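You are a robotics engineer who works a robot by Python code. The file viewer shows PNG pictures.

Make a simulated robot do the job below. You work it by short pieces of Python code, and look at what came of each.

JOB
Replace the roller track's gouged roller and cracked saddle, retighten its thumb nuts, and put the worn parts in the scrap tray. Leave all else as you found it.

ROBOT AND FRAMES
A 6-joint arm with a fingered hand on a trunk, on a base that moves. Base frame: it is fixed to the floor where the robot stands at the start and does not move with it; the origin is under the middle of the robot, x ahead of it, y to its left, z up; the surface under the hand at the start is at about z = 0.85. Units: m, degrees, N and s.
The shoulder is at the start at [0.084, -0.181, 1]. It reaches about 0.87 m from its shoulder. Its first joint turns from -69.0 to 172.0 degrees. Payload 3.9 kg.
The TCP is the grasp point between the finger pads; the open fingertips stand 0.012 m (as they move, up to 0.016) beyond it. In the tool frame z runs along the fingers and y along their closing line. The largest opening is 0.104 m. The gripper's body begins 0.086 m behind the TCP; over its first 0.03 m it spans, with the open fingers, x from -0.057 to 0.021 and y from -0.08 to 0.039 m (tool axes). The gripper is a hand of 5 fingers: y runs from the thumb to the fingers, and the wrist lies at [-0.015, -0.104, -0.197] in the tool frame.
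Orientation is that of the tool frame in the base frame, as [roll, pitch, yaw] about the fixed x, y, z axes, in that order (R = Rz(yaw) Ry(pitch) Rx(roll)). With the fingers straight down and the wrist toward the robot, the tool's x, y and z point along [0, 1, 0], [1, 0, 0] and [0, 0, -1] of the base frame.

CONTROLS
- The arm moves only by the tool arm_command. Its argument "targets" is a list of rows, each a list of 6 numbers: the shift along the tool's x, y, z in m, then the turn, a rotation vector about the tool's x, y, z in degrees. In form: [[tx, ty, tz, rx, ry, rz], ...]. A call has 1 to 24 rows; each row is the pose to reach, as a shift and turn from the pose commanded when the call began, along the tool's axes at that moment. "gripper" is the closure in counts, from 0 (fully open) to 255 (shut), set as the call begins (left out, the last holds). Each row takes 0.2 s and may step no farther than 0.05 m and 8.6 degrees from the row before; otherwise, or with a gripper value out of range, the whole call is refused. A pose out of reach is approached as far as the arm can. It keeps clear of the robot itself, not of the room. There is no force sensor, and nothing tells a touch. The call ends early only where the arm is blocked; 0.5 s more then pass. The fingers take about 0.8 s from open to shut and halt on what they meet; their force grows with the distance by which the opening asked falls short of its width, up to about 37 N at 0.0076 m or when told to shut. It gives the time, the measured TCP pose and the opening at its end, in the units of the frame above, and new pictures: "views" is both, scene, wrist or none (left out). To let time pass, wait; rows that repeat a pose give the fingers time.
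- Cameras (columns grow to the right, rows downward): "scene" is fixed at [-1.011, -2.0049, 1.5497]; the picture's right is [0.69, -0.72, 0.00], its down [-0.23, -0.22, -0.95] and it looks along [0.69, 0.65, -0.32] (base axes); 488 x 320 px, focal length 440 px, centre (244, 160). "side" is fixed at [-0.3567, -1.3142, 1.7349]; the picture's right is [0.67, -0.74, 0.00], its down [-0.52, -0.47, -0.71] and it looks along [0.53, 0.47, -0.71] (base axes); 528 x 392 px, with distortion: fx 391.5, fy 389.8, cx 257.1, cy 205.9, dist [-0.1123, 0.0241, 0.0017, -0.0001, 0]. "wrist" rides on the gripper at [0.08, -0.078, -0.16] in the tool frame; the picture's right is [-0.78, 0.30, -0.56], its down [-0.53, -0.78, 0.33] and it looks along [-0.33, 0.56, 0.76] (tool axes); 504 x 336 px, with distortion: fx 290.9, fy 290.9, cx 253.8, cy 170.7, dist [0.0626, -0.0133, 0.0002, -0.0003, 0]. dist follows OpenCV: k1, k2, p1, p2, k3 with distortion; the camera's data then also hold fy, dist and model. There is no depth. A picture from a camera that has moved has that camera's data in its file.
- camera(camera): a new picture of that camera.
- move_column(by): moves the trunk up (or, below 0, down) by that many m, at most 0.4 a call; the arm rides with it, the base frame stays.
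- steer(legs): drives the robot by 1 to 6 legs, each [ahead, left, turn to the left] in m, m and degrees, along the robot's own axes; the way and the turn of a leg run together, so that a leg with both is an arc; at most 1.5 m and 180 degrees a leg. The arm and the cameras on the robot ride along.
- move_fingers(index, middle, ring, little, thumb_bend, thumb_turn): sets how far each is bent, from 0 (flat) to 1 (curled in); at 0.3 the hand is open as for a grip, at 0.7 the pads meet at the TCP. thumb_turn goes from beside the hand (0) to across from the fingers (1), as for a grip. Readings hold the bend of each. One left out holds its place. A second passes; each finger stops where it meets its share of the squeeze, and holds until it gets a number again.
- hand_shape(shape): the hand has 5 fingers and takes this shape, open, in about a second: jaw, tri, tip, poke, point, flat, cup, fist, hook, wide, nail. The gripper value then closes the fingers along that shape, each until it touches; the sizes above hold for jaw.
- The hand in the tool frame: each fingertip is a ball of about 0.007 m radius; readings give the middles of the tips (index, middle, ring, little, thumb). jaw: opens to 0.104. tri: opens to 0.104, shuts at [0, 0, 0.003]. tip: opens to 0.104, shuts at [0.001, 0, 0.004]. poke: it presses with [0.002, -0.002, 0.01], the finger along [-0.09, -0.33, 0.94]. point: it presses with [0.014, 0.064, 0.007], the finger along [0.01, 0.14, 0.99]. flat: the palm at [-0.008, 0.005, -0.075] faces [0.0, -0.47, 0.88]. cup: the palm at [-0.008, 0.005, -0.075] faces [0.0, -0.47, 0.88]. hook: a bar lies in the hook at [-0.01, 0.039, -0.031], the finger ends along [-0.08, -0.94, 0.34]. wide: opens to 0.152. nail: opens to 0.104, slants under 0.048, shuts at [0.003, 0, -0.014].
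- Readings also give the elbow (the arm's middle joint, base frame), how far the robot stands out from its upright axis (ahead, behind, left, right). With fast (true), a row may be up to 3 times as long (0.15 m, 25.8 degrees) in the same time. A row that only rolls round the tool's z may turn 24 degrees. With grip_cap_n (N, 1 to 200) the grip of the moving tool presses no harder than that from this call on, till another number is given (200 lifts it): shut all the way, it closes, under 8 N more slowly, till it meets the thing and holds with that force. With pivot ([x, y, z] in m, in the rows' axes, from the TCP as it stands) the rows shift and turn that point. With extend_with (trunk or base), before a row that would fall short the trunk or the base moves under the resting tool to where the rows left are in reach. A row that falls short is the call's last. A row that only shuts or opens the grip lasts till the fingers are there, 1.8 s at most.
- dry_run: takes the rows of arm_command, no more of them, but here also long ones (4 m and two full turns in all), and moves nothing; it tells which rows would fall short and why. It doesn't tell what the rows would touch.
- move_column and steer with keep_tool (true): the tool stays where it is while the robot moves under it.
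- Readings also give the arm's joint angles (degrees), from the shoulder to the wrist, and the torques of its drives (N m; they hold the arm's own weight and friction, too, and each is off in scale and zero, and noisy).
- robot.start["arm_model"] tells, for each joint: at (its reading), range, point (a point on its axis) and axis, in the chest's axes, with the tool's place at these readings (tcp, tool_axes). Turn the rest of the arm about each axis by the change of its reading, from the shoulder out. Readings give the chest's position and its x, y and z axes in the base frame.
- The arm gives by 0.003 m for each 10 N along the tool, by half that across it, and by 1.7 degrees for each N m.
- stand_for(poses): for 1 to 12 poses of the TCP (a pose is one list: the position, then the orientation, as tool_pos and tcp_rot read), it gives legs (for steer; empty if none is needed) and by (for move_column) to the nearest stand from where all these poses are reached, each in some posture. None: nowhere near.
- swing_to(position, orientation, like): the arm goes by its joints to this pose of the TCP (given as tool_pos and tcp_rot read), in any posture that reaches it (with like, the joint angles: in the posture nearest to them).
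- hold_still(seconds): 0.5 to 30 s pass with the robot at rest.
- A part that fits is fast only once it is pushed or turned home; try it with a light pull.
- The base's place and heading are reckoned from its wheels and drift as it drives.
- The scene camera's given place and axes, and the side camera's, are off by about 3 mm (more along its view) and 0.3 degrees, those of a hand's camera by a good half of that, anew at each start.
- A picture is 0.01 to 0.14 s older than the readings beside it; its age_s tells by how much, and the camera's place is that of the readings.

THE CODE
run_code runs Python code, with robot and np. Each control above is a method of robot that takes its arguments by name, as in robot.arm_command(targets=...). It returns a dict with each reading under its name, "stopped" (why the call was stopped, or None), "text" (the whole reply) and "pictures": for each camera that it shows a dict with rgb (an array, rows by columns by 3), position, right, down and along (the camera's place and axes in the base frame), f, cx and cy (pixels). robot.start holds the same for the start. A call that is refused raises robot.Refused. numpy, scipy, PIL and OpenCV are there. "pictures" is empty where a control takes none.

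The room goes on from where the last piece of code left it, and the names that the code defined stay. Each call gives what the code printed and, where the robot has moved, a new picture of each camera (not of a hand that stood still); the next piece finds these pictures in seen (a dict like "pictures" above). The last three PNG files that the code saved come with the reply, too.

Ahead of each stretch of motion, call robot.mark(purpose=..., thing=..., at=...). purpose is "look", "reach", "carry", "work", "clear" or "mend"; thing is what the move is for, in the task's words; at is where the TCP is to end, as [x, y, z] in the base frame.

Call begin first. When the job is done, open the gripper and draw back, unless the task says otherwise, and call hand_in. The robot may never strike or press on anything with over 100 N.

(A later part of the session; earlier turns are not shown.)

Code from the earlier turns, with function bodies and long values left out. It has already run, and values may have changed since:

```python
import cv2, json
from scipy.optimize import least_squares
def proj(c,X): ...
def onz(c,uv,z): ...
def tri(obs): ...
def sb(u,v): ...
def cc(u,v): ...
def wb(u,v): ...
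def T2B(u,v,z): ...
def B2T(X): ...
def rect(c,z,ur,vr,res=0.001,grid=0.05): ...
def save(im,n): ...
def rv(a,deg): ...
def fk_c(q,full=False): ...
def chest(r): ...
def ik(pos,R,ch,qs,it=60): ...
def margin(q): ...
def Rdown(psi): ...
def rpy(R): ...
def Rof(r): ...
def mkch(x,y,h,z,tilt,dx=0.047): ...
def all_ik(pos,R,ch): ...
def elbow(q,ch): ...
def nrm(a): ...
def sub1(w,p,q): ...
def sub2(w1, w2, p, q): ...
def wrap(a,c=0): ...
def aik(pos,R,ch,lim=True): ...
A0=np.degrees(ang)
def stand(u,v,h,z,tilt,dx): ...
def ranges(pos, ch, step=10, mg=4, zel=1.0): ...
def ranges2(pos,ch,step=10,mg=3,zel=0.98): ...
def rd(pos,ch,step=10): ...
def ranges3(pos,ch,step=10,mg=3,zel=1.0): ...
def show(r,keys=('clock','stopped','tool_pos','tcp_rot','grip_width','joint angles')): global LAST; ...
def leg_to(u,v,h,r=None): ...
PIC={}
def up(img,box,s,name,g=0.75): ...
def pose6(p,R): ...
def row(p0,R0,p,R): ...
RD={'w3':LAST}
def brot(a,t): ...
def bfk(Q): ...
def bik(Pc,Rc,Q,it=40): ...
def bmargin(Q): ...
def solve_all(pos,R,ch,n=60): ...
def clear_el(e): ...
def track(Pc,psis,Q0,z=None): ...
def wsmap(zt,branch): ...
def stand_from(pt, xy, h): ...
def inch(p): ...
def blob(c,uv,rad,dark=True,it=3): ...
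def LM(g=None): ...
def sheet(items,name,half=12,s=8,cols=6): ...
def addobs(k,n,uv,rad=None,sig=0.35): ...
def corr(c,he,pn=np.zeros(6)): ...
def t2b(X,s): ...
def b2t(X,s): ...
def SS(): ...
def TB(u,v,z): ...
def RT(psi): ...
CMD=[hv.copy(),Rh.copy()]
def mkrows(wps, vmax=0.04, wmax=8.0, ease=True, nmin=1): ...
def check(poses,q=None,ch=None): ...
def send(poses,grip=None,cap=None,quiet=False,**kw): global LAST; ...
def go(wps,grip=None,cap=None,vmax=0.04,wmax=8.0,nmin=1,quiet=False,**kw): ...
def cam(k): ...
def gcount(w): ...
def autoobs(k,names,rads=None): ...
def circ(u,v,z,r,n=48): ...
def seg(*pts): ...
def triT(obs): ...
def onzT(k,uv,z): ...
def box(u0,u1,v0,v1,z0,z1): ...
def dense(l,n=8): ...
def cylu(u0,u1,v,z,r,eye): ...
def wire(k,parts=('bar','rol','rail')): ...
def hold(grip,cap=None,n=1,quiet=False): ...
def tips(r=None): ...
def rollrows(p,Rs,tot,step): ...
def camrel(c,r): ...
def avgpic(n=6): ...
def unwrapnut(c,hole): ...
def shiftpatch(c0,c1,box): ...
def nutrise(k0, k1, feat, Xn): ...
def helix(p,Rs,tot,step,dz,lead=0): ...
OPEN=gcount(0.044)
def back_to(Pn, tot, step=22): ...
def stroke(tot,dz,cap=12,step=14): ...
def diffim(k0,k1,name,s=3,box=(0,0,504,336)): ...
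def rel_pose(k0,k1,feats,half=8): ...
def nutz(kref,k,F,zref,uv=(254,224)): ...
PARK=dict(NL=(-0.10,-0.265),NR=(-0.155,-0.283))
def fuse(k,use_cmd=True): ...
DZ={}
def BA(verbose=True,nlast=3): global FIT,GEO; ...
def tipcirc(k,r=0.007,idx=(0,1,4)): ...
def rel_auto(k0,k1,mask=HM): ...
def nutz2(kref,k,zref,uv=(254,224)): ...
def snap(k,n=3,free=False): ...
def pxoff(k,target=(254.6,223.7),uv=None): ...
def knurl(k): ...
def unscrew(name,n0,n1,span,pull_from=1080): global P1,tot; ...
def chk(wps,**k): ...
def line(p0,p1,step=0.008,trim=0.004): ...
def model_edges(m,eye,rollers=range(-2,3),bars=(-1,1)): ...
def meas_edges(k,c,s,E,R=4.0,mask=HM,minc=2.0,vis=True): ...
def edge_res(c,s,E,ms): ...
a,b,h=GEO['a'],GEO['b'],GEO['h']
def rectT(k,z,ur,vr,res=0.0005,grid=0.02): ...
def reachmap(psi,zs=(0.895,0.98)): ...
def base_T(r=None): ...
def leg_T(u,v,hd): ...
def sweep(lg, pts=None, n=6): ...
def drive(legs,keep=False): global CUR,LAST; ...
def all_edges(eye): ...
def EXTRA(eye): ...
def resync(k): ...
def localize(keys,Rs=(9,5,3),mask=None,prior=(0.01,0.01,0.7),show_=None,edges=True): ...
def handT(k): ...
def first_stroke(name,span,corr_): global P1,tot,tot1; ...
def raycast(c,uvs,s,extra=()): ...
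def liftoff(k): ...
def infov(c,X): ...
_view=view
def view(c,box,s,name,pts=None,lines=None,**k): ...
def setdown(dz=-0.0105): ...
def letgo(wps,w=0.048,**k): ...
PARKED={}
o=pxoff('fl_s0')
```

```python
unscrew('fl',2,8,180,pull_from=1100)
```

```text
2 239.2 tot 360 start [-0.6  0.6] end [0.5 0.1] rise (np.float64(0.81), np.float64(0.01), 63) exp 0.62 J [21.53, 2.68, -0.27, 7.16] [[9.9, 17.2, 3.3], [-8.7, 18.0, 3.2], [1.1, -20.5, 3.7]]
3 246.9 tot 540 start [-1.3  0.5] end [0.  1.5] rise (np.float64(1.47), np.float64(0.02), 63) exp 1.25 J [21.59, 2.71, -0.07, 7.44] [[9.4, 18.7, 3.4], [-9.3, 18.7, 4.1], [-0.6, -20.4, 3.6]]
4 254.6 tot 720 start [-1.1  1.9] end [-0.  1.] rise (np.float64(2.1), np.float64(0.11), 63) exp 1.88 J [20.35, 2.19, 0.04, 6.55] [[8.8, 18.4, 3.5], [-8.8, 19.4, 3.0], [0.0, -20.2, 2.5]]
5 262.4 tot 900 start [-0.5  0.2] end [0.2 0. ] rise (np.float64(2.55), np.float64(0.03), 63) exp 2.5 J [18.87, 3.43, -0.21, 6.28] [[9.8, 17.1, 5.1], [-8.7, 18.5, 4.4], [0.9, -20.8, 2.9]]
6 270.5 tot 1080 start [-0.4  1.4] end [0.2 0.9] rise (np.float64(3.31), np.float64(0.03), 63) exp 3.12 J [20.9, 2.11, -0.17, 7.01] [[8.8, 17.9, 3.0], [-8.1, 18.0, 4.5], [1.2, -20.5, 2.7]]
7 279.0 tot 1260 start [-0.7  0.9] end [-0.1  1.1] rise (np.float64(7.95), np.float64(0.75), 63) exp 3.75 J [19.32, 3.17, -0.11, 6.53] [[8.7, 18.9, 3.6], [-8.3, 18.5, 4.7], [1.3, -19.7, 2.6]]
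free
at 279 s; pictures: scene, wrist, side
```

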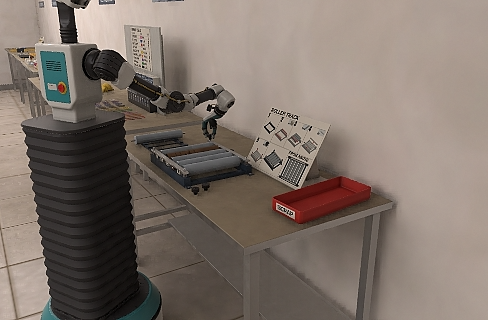

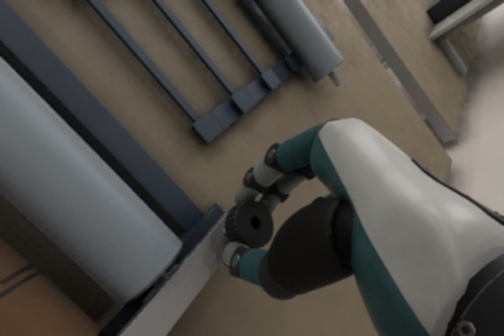

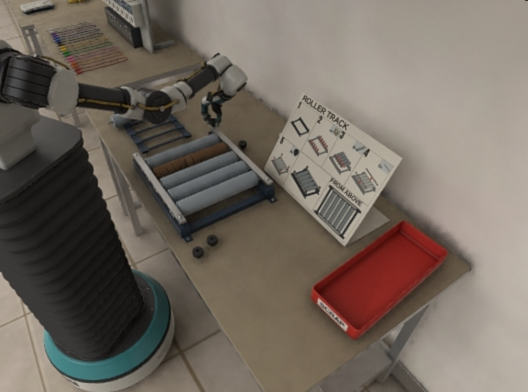

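```python
robot.mark(purpose='carry',thing='far left thumb nut',at=list(TB(*PARK['FL'],0.868)))
liftoff('w29')
go([(TB(a+0.01,b-0.003,0.968),RT(80)),(TB(0.215,0.158,0.96),RT(30)),(TB(*PARK['FL'],0.935),RT(20)),(TB(*PARK['FL'],0.877),RT(20))],wmax=8.5)
snap('w30',free=True);print(pxoff('w30'))
setdown(-0.0100);snap('w31');print(rel_auto('w30','w31')[1:]);PARKED['FL']=handT('w30')[0]
GV=0.032
robot.mark(purpose='reach',thing='far keeper bar',at=list(TB(a,GV,0.912)))
letgo([(TB(*PARK['FL'],0.95),RT(17)),(TB(0.17,0.06,0.965),RT(3)),(TB(a,GV,0.945),RT(0))],w=0.042)
snap('w32',free=True)
localize(['w24','fr_e1','w25','w26','w28','w29','w32'],show_='a.png');print(handT('w32')[0],b2t(CMD[0],SS()),tips()*1e3)
```

```text
[0.0149 1.1913]
t 283.0 stop None dp mm [-2.2  0.4 -0.5] dr [-0.1  0.1 -0.3] w 0.0216 at [0.2197 0.1548 0.8765]
[-0.3805  0.689 ]
t 283.9 stop None dp mm [-1.8  1.4  0.2] dr [-0.1 -0.  -0.2] w 0.0216 at [0.2199 0.1559 0.8672]
(array([-0.0004, -0.0002, -0.0104, -0.3094,  0.1961,  0.0225]), 30)
t 287.7 stop None dp mm [-0.  -0.1 -1.7] dr [-0.1 -0.2 -0.3] w 0.0429 at [0.1523 0.0319 0.9433]
stand 4 shift [ 0.24  0.13 -0.07] sd [0.29 0.29 0.06] n [26, 122, 122, 16, 53, 76, 43] med 0.35 pn [[0.0, -0.2, 0.3], [0.8, 0.6, 0.4], [-0.1, 0.8, -0.1], [-0.2, -0.7, -0.5], [-0.0, -0.2, 0.4], [-0.2, 0.5, -0.4], [-0.3, -0.7, -0.2]]
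[0.152  0.0308 0.9434] [0.1521 0.032  0.945 ] [[  9.3  27.7   4. ]
 [ -9.6  28.    3.8]
 [ -0.2 -28.1   3.1]]
at 288 s; pictures: scene, wrist, side, a.png
```

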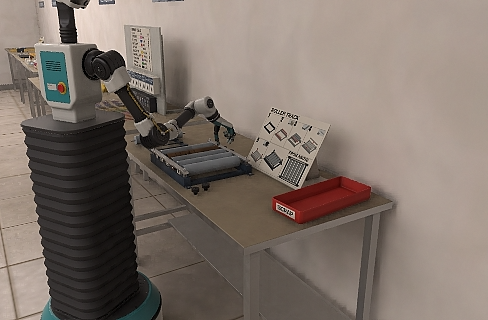

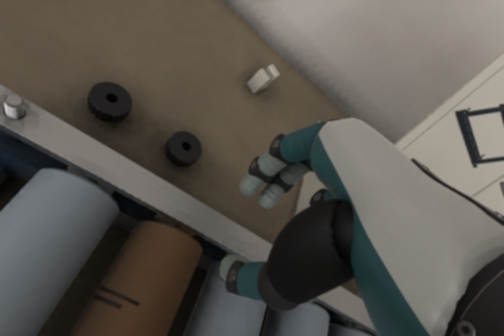

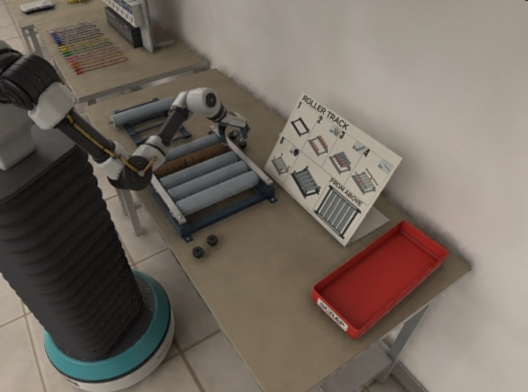

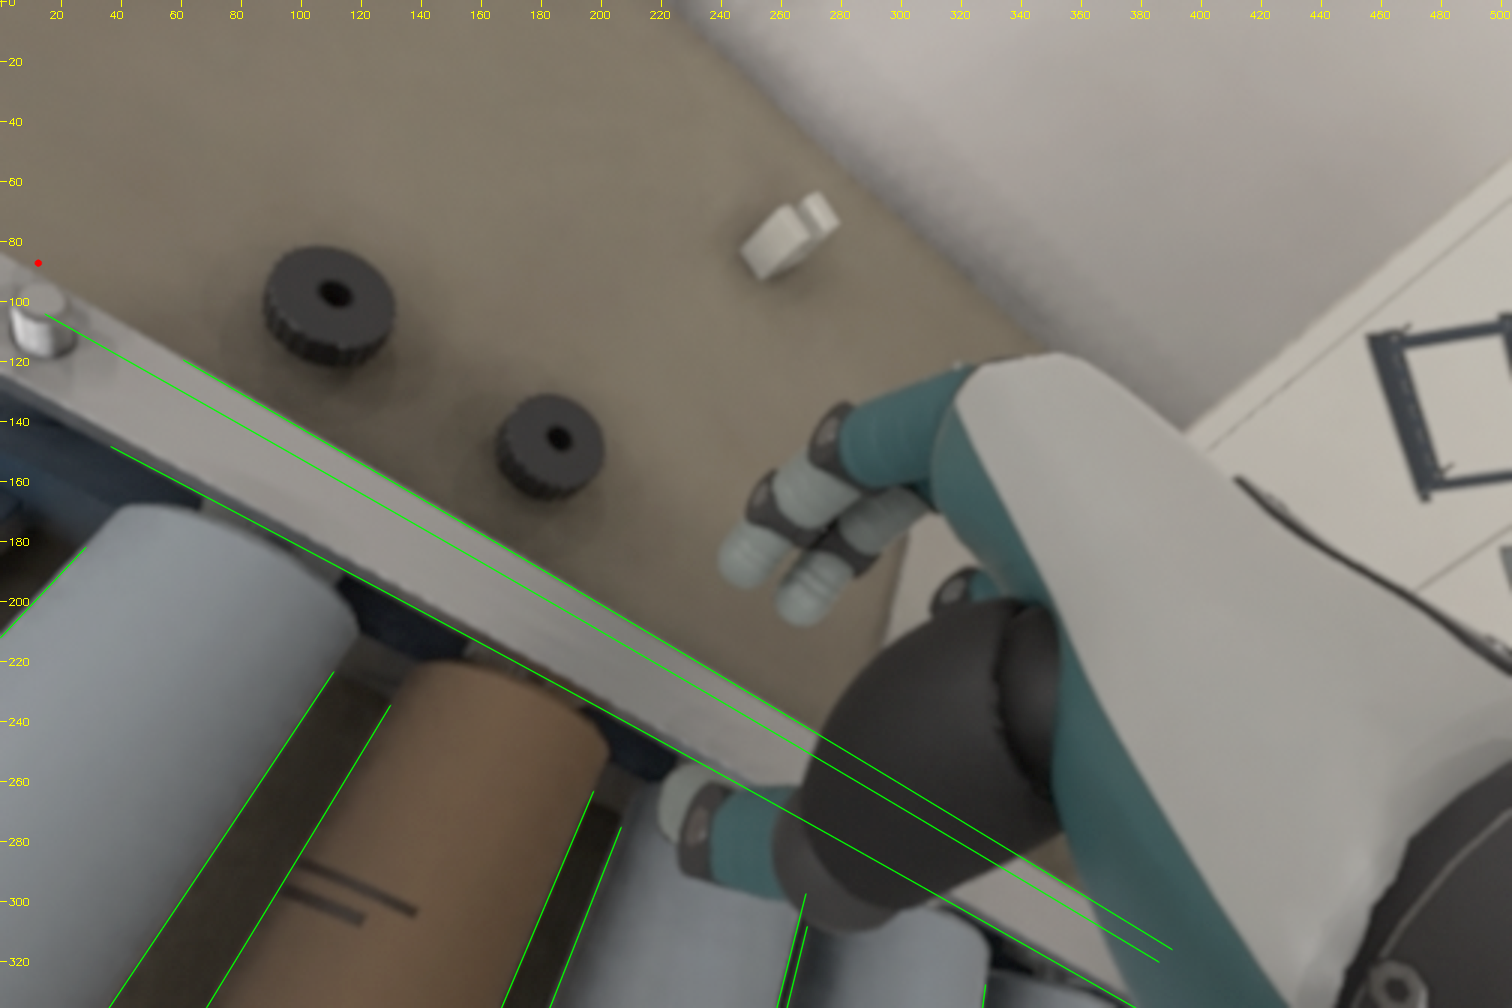

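```python
c=cam('w32');g=least_squares(lambda z:proj(c,TB(a,b,z[0]))[0]-[14,99.5],[0.92]);print('stud top',g.x,g.fun)
go([(TB(a,GV+0.001,0.912),RT(0))],vmax=0.015,grip=gcount(0.036));snap('fb_open',free=True)
r=hold(255,cap=22);snap('fb_grip');print(tips()*1e3,r['joint torques'],RD['fb_open']['joint torques'])
view(cam('fb_grip'),(0,40,330,320),4,'a.png')
```

```text
stud top [0.9255] [-0.538   0.0575]
t 289.0 stop None dp mm [-0.4  0.1 -0.6] dr [-0.1 -0.2 -0.2] w 0.0346 at [0.1519 0.033  0.9114]
t 290.4 stop None dp mm [-0.4 -0.  -0.7] dr [-0.1 -0.2 -0.2] w 0.0172 at [0.1519 0.0329 0.9113]
[[  7.5  16.6   3.7]
 [ -7.5  14.9   4. ]
 [ -0.1 -14.4   3.4]] [11.65, 5.78, -0.21, 6.6, -1.18, 0.78, 0.07] [11.76, 6.21, -0.08, 6.37, -1.06, 0.67, 0.04]
at 290 s; pictures: scene, wrist, side, a.png
```

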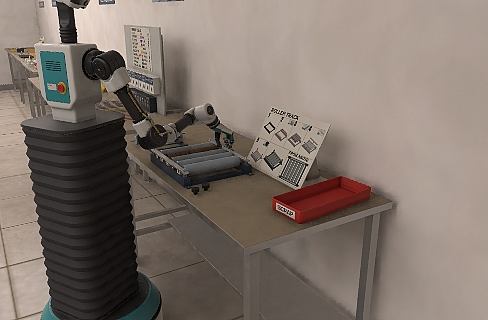

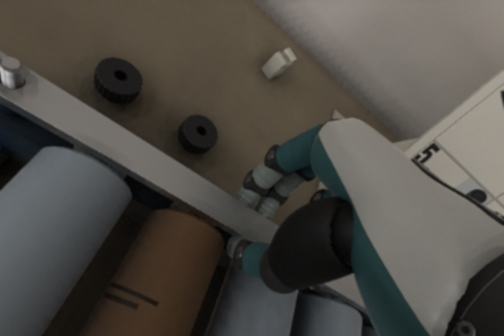

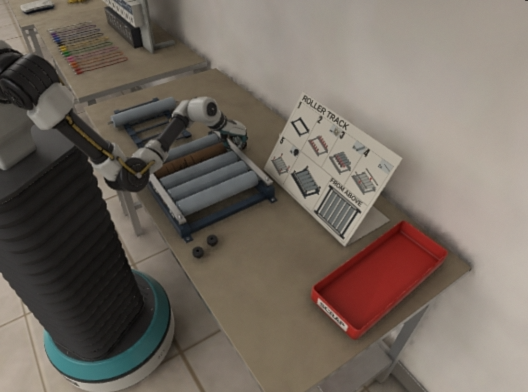

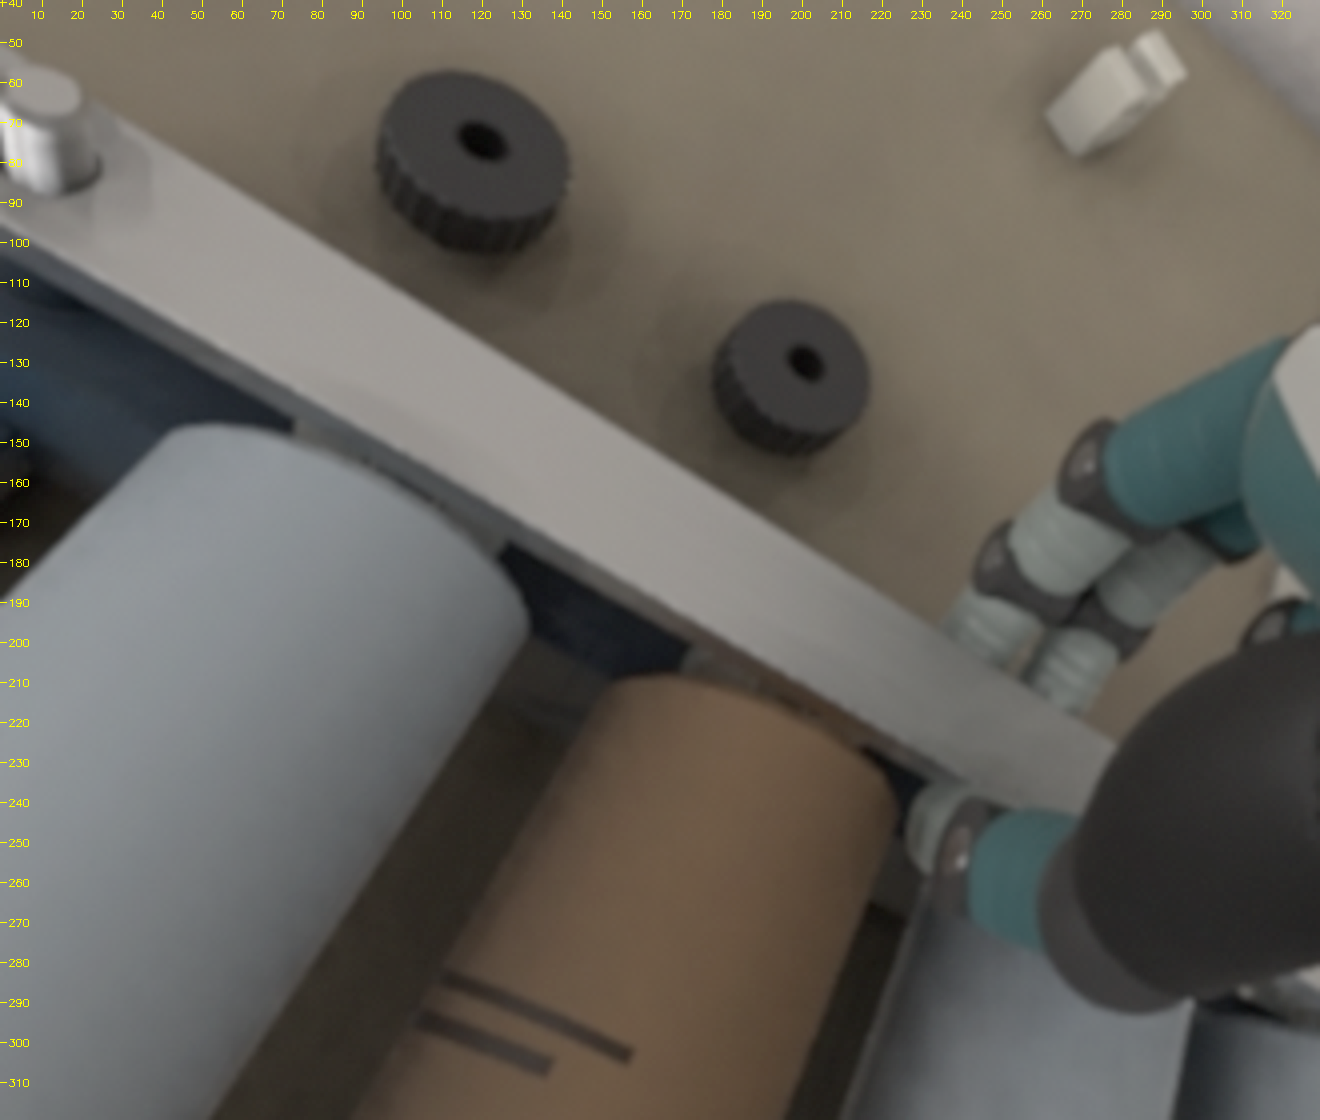

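```python
robot.mark(purpose='carry',thing='far keeper bar',at=list(TB(0.02,0.265,0.871)))
p=CMD[0].copy();Rr=CMD[1].copy()
r=send([(p+[0,0,z],Rr) for z in (0.002,0.006,0.010,0.013)]);snap('fb_l1');print(tips()*1e3,r['joint torques'])
view(cam('fb_l1'),(0,20,380,336),4,'a.png')
up(robot.camera(camera='scene')['pictures']['scene']['rgb'],(195,120,265,180),14,'b.png')
```

```text
t 291.7 stop None dp mm [-1.7 -0.3  0. ] dr [-0.1 -0.2 -0.2] w 0.0149 at [0.1507 0.0322 0.925 ]
[[  8.4  15.5   3.2]
 [ -7.5  14.9   4. ]
 [ -0.1 -14.4   3.4]] [12.22, 6.61, -0.14, 7.27, -1.07, 0.76, 0.04]
at 292 s; pictures: scene, wrist, side, a.png, b.png
```

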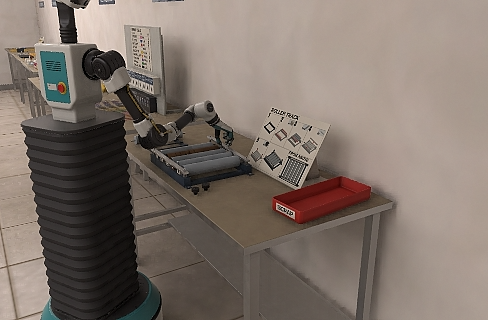

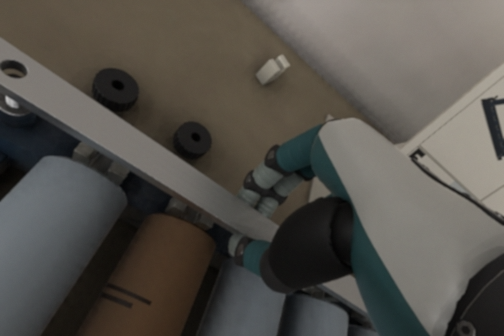

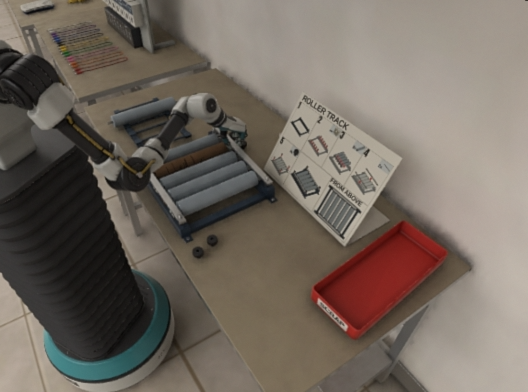

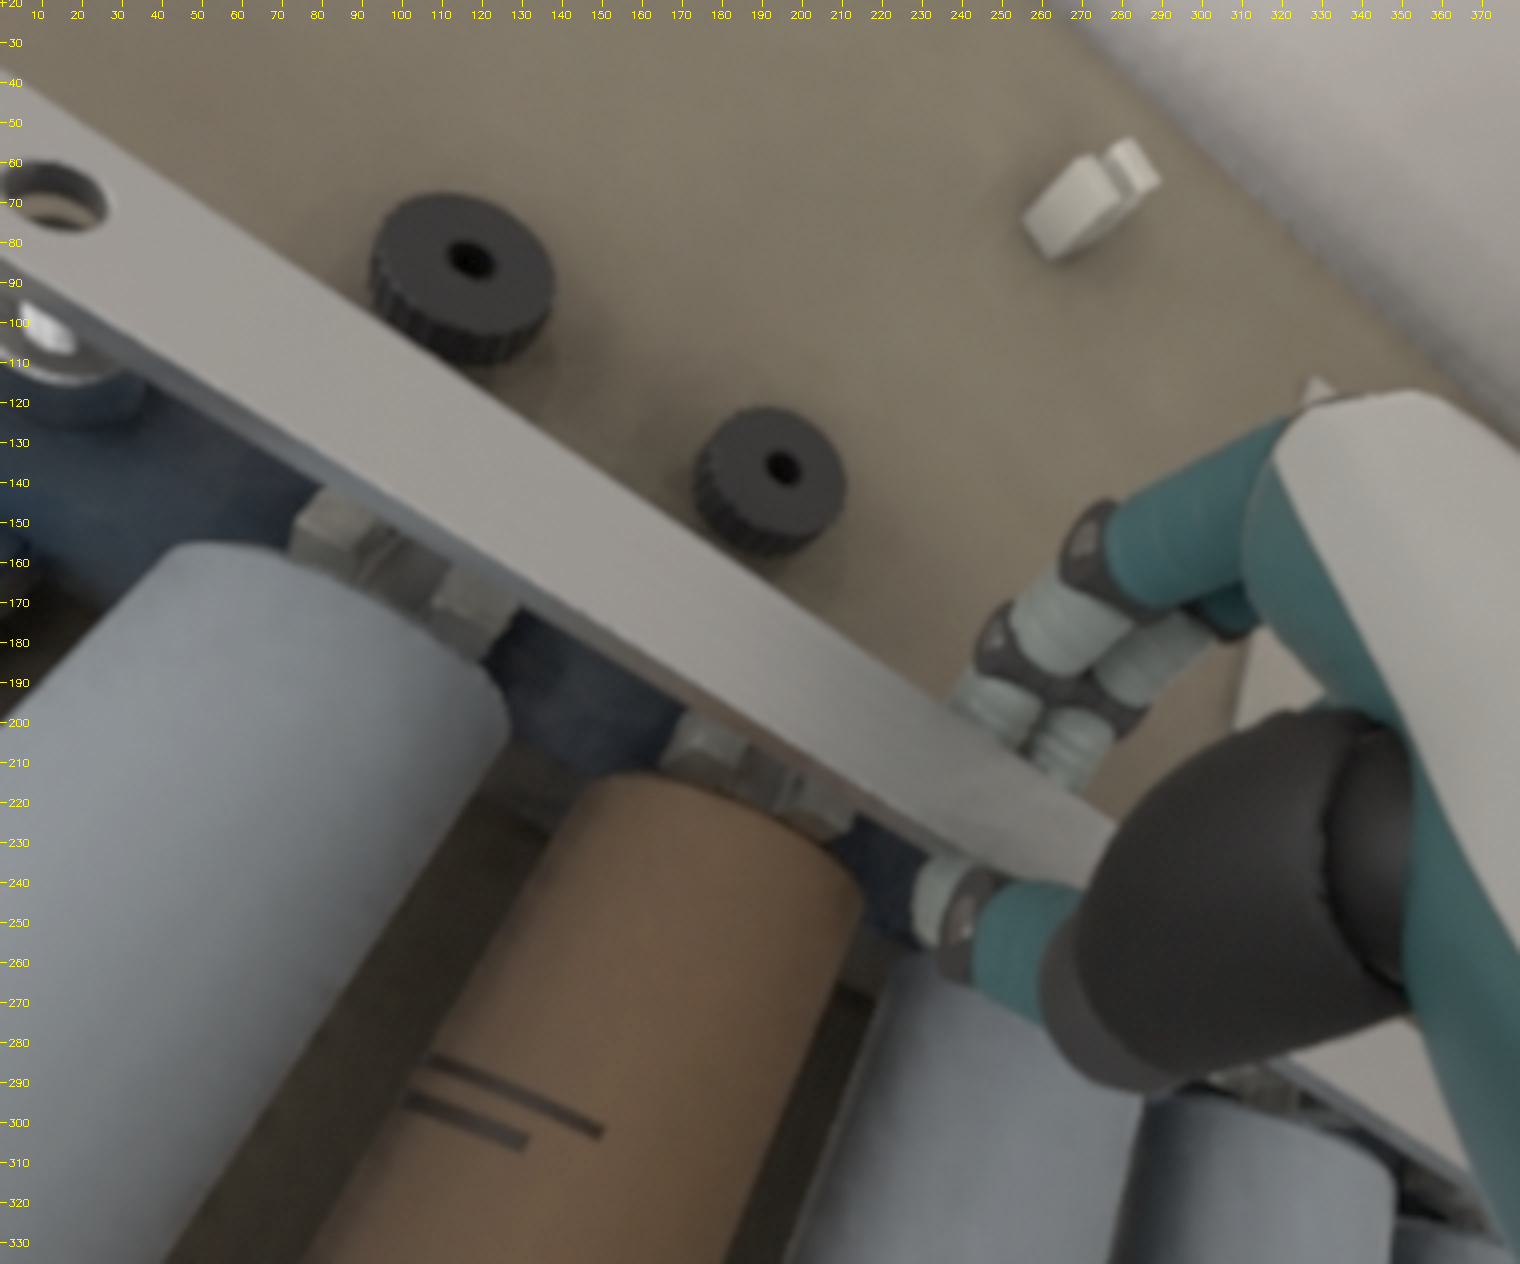

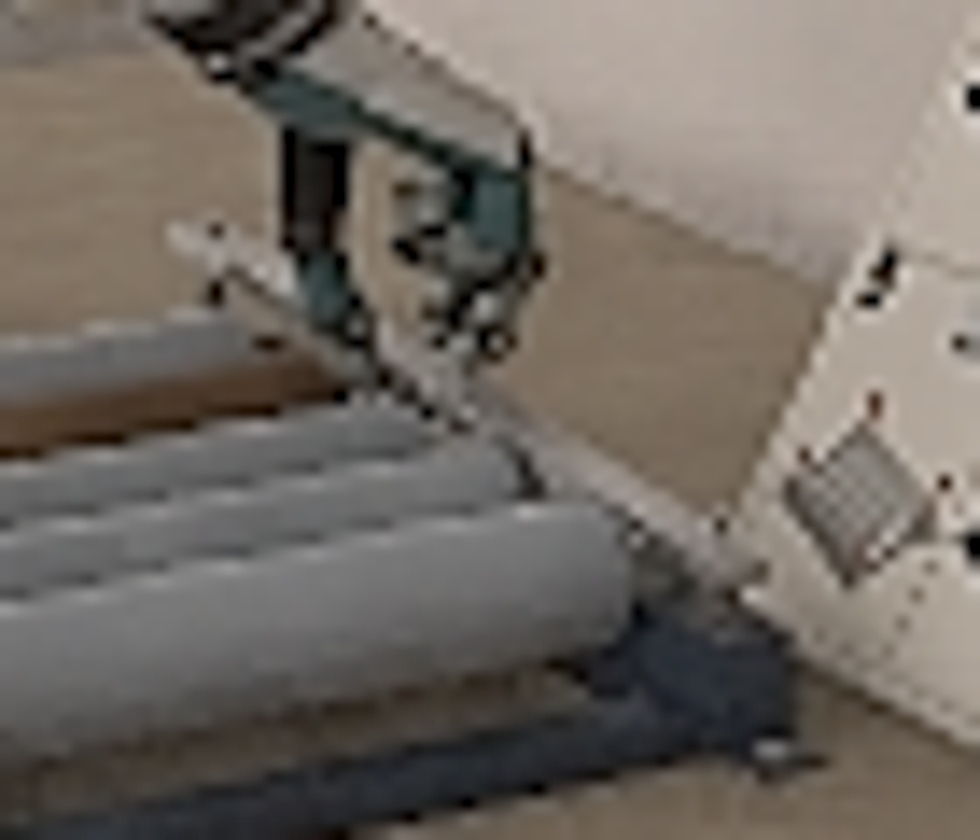

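```python
def Uax(): return rv([0,0,1],A0+SS()[2])@np.array([1.,0,0])
def Vax(): return rv([0,0,1],A0+SS()[2])@np.array([0,1.,0])
def holepx(k,uv=(13,68)):
    g=PIC[k]['rgb'].astype(float).mean(2);return g
p=CMD[0].copy();Rr=CMD[1].copy()
r=send([(p+[0,0,z],rv(Uax(),-t)@Rr) for z,t in ((0.001,1),(0.003,2.3),(0.005,3.2))]);snap('fb_l2');print(tips()*1e3,r['joint torques'])
save(np.vstack([np.hstack([view(cam(k),(0,30,110,140),6,None),view(cam(k),(290,226,400,336),6,None)]) for k in ('fb_l1','fb_l2')]),'a.png')
up(robot.camera(camera='scene')['pictures']['scene']['rgb'],(195,120,265,180),14,'b.png')
```

```text
t 292.5 stop None dp mm [-2.3 -0.6  0. ] dr [ 0.2 -0.1 -0.2] w 0.0148 at [0.1502 0.0318 0.93  ]
[[  8.4  15.5   3.2]
 [ -7.5  14.9   4. ]
 [ -0.1 -14.4   3.4]] [13.45, 6.17, -0.07, 7.03, -1.04, 0.82, 0.03]
at 293 s; pictures: scene, wrist, side, a.png, b.png
```

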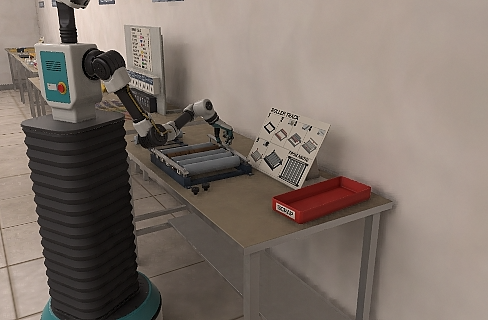

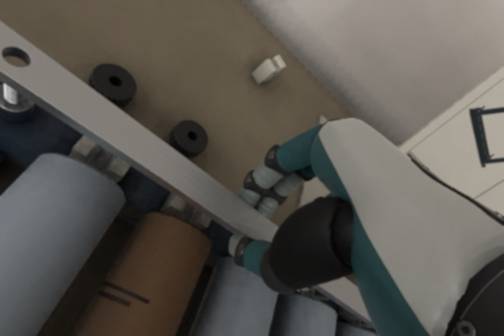

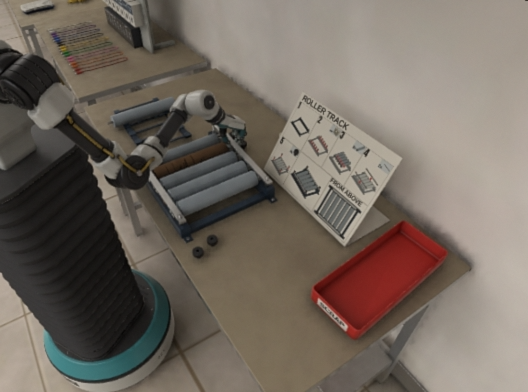

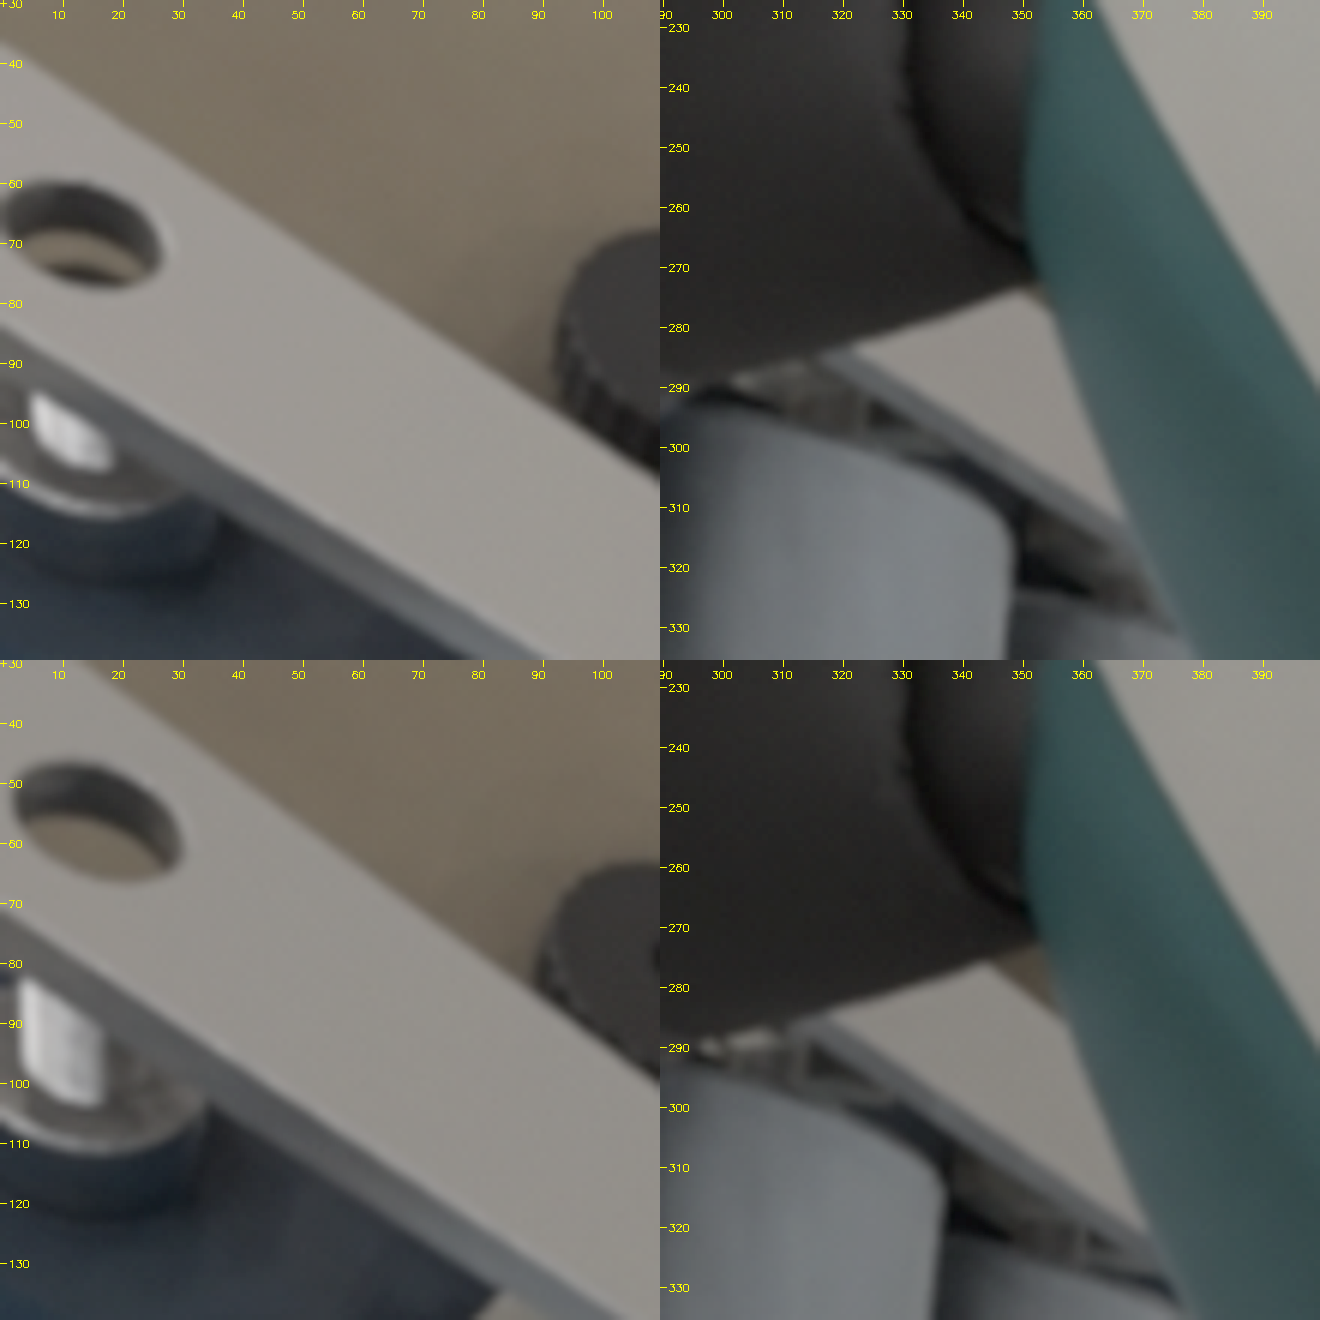

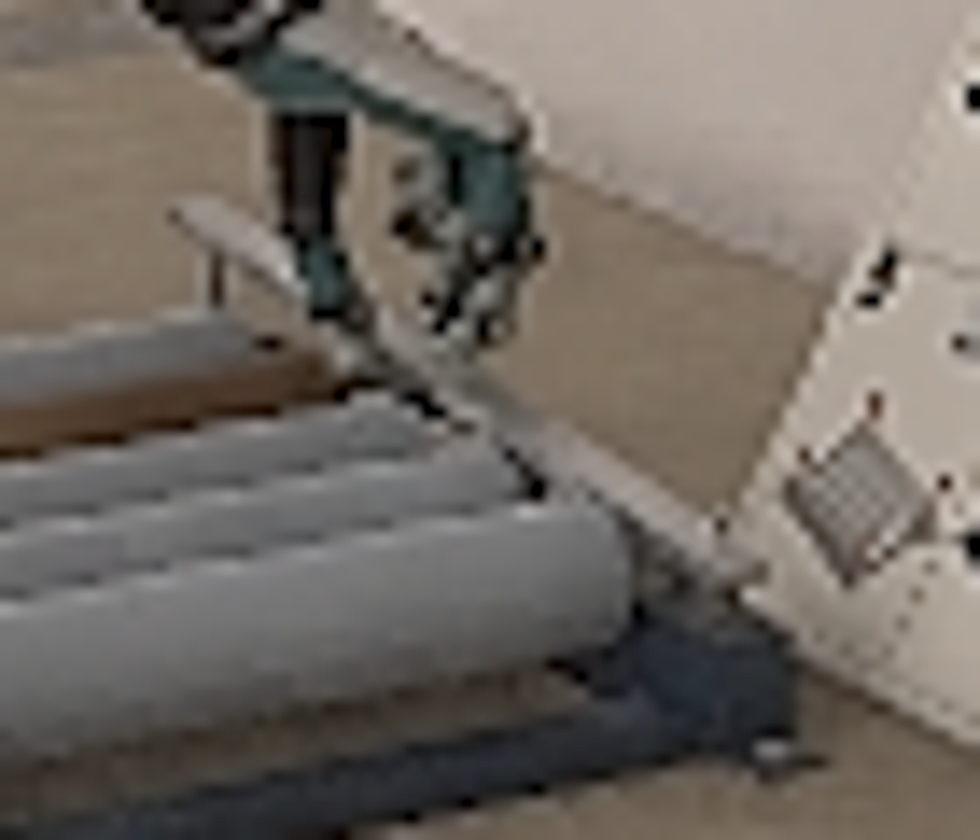

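```python
def holefit(k,uv,rad=19):
    g=PIC[k]['rgb'].astype(float);ref=np.median(g[int(uv[1])+12:int(uv[1])+16,int(uv[0])+22:int(uv[0])+28].reshape(-1,3),0)
    m=(np.abs(g-ref).max(2)>16).astype(np.uint8);yy,xx=np.mgrid[:336,:504]
    n,lab=cv2.connectedComponents(m);l=lab[int(uv[1])-3,int(uv[0])];mm=lab==l
    return (np.array([xx[mm].mean(),yy[mm].mean()]),int(mm.sum()))
print(holefit('fb_l1',(14,67)),holefit('fb_l2',(16,56)))
p=CMD[0].copy();Rr=CMD[1].copy()
r=send([(p,rv(Uax(),-t)@Rr) for t in (0,1,2.5,4)],grip=255,cap=30);snap('fb_l3');print(tips()*1e3,r['joint torques'])
save(np.vstack([np.hstack([view(cam(k),(0,10,110,120),6,None),view(cam(k),(290,226,400,336),6,None)]) for k in ('fb_l2','fb_l3')]),'a.png')
up(robot.camera(camera='scene')['pictures']['scene']['rgb'],(195,120,265,180),14,'b.png')
```

```text
(array([13.1346, 68.6226]), 416) (array([15.6858, 56.3036]), 471)
t 293.7 stop None dp mm [-0.7  0.9  0. ] dr [-0.2 -0.  -0.1] w 0.0132 at [0.1514 0.0337 0.93  ]
[[ 10.   15.4   3.9]
 [-11.   14.8   3.9]
 [ -0.1 -14.4   3.4]] [13.49, 5.63, -0.18, 6.78, -1.36, 0.6, -0.02]
at 294 s; pictures: scene, wrist, side, a.png, b.png
```

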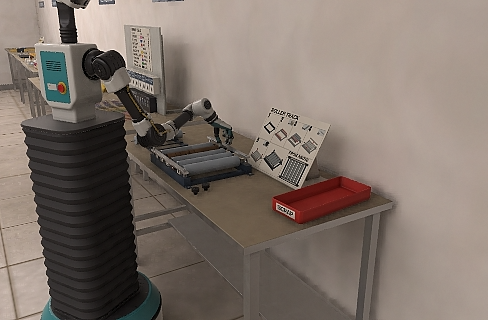

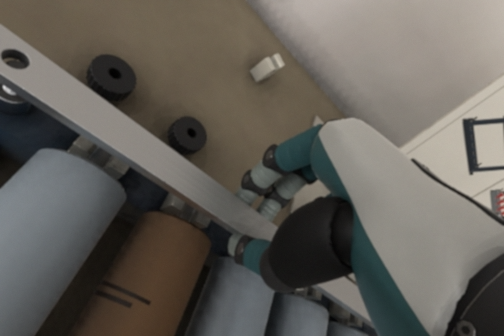

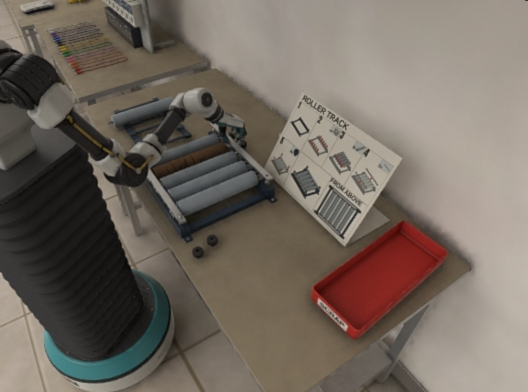

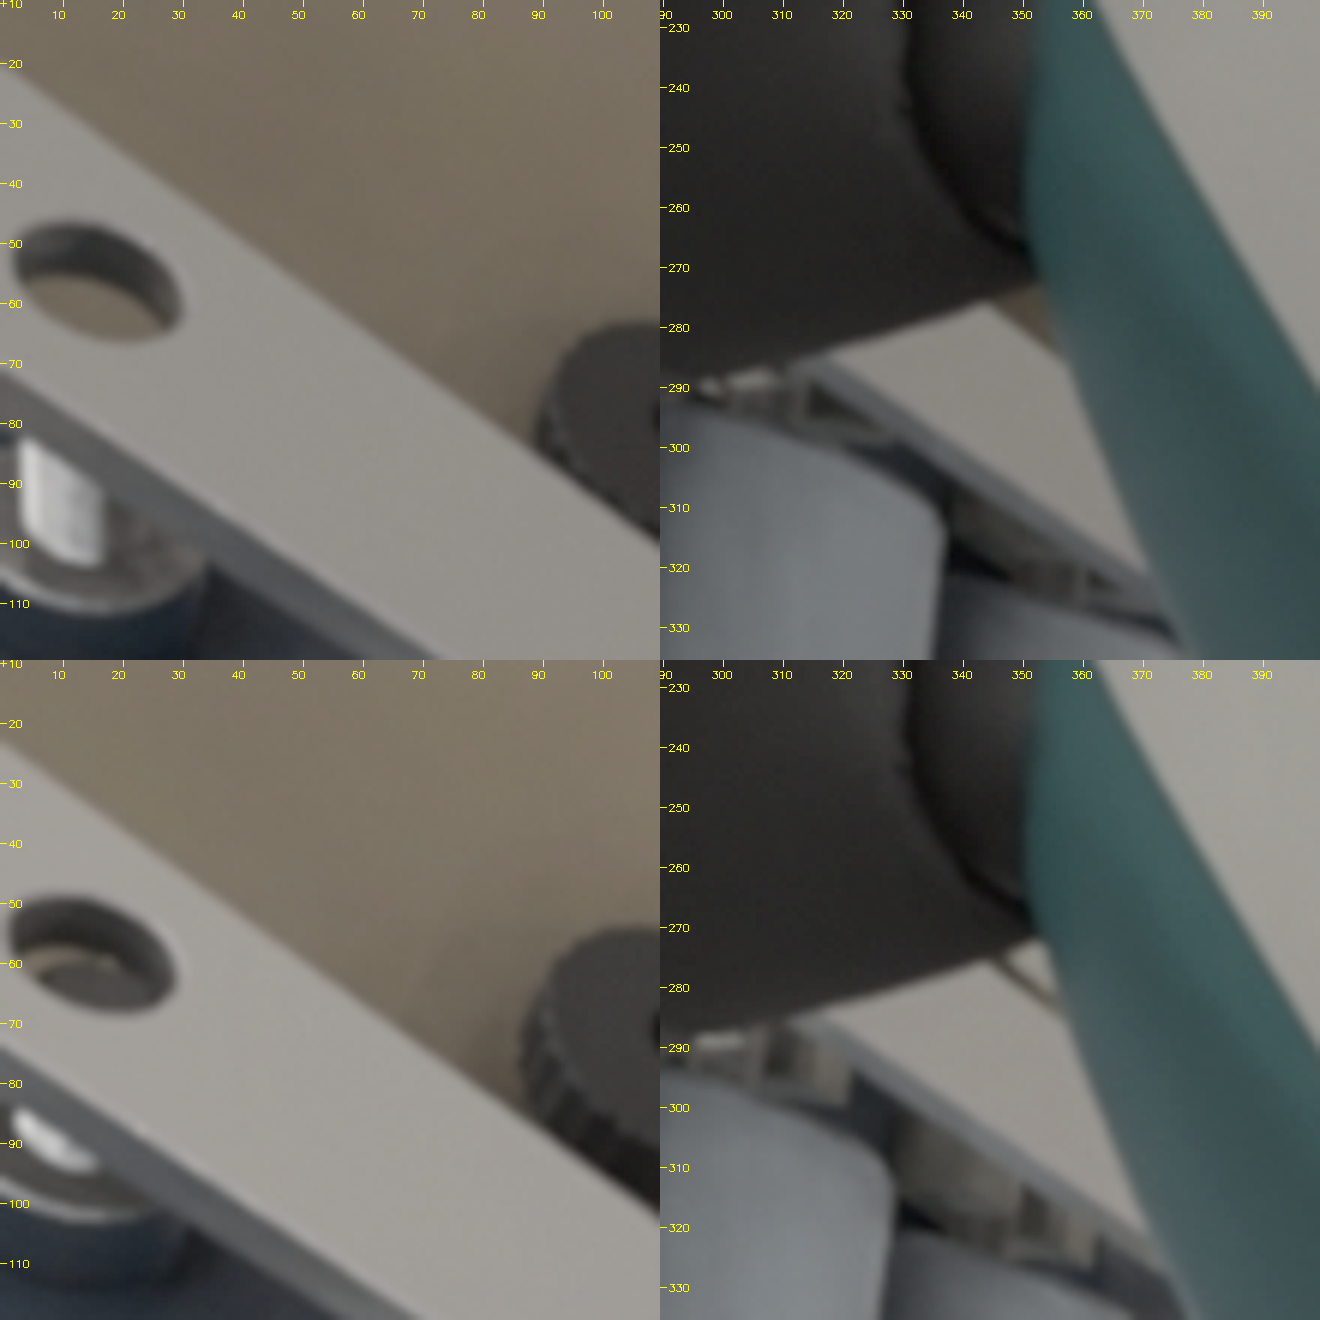

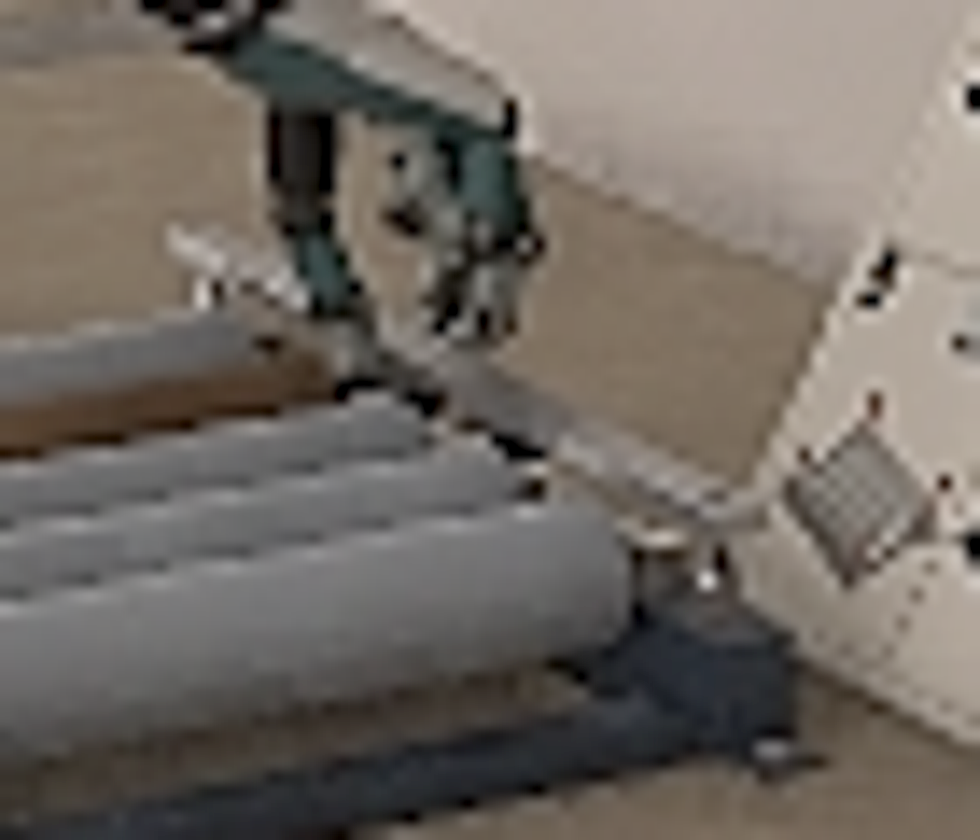

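```python
ROFF=RT(0).T@CMD[1]
def RB(psi,off=None): return RT(psi)@(ROFF if off is None else off)
p=CMD[0].copy()
wps=[(p+[0,0,0.035],RB(0)),(TB(0.11,0.13,0.972),RB(8)),(TB(0.04,0.22,0.972),RB(40)),(TB(-0.02,0.26,0.96),RB(80)),(TB(-0.035,0.265,0.93),RB(90)),(TB(-0.035,0.265,0.895),RB(90))]
ps=mkrows(wps,0.025,6);print(len(ps),check(ps))
for q_,R_ in ps[::2]: print(np.round(b2t(q_,SS()),3),np.round(b2t(q_+R_@ROFF.T@[-0.226,0,0],SS()),3),np.round(b2t(q_+R_@ROFF.T@[0.162,0,0],SS()),3))
send([(p+[0,0,z],CMD[1].copy()) for z in (0.003,0.010,0.02)]);snap('fb_l4');print(holefit('fb_l3',(15,58)),holefit('fb_l4',(15,58)))
```

```text
22 {'margin': 12.9, 'elbow': 0.017, 'err': 0.0, 'q': [10.0, -8.0, 103.0, 20.0, -87.0, -59.0]}
[0.152 0.033 0.942] [ 0.152 -0.193  0.942] [0.152 0.195 0.942]
[0.142 0.057 0.967] [ 0.15  -0.169  0.967] [0.136 0.219 0.967]
[0.122 0.102 0.97 ] [ 0.145 -0.122  0.97 ] [0.106 0.264 0.97 ]
[0.1   0.143 0.972] [ 0.149 -0.078  0.972] [0.065 0.301 0.972]
[0.074 0.176 0.972] [ 0.168 -0.03   0.972] [0.007 0.324 0.972]
[0.048 0.21  0.972] [0.182 0.027 0.972] [-0.048  0.34   0.972]
[0.028 0.228 0.97 ] [0.196 0.077 0.97 ] [-0.093  0.336  0.97 ]
[0.01  0.24  0.966] [0.206 0.127 0.966] [-0.13   0.321  0.966]
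[-0.008  0.252  0.962] [0.207 0.181 0.962] [-0.162  0.302  0.962]
[-0.025  0.262  0.949] [0.199 0.237 0.949] [-0.186  0.28   0.949]
[-0.035  0.265  0.907] [0.191 0.265 0.907] [-0.197  0.265  0.907]
t 294.7 stop None dp mm [ 0.7 -0.3  0.9] dr [-0.2 -0.1 -0.1] w 0.0133 at [0.153  0.0329 0.9509]
(array([14.5407, 58.5428]), 479) (array([19.7281, 55.5483]), 445)
at 295 s; pictures: scene, wrist, side
```

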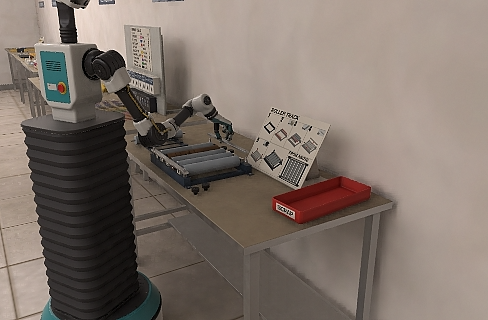

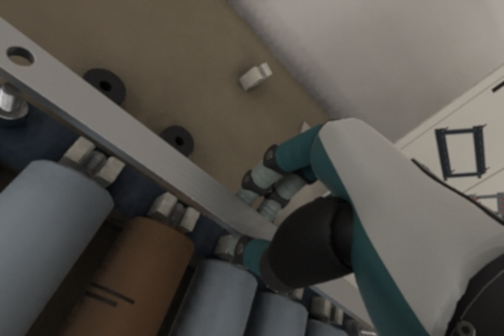

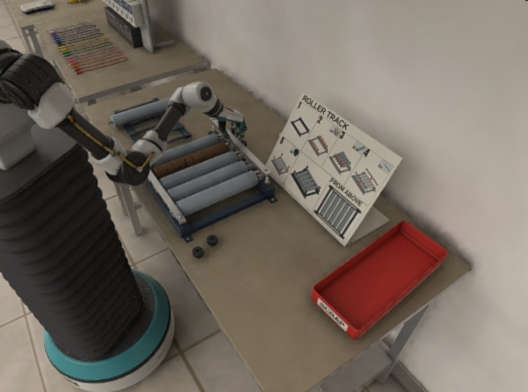

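```python
p=CMD[0].copy()
wps=[(p+[0,0,0.02],RB(2)),(TB(0.11,0.11,0.972),RB(15)),(TB(0.05,0.18,0.972),RB(50)),(TB(0.01,0.24,0.962),RB(85)),(TB(0.0,0.265,0.93),RB(90)),(TB(0.0,0.265,0.893),RB(90))]
ps=mkrows(wps,0.025,6);print(len(ps),check(ps))
print([np.round(b2t(q_+R_@ROFF.T@[-0.226,0,0],SS()),2).tolist() for q_,R_ in ps])
print(robot.dry_run(targets=[row(*CMD,*x) for x in ps])['text'].split('\n')[0])
```

```text
21 {'margin': 18.6, 'elbow': -0.016, 'err': 0.0, 'q': [15.0, -4.0, 96.0, 24.0, -85.0, -59.0]}
[[0.16, -0.19, 0.96], [0.16, -0.18, 0.97], [0.16, -0.16, 0.97], [0.17, -0.13, 0.97], [0.17, -0.11, 0.97], [0.18, -0.09, 0.97], [0.19, -0.07, 0.97], [0.2, -0.05, 0.97], [0.21, -0.02, 0.97], [0.22, 0.0, 0.97], [0.22, 0.03, 0.97], [0.23, 0.06, 0.97], [0.23, 0.09, 0.97], [0.24, 0.12, 0.97], [0.24, 0.15, 0.97], [0.24, 0.18, 0.96], [0.24, 0.21, 0.96], [0.23, 0.24, 0.95], [0.23, 0.26, 0.93], [0.23, 0.26, 0.9], [0.23, 0.26, 0.89]]
every row is in reach
at 295 s; pictures: scene, wrist, side
```

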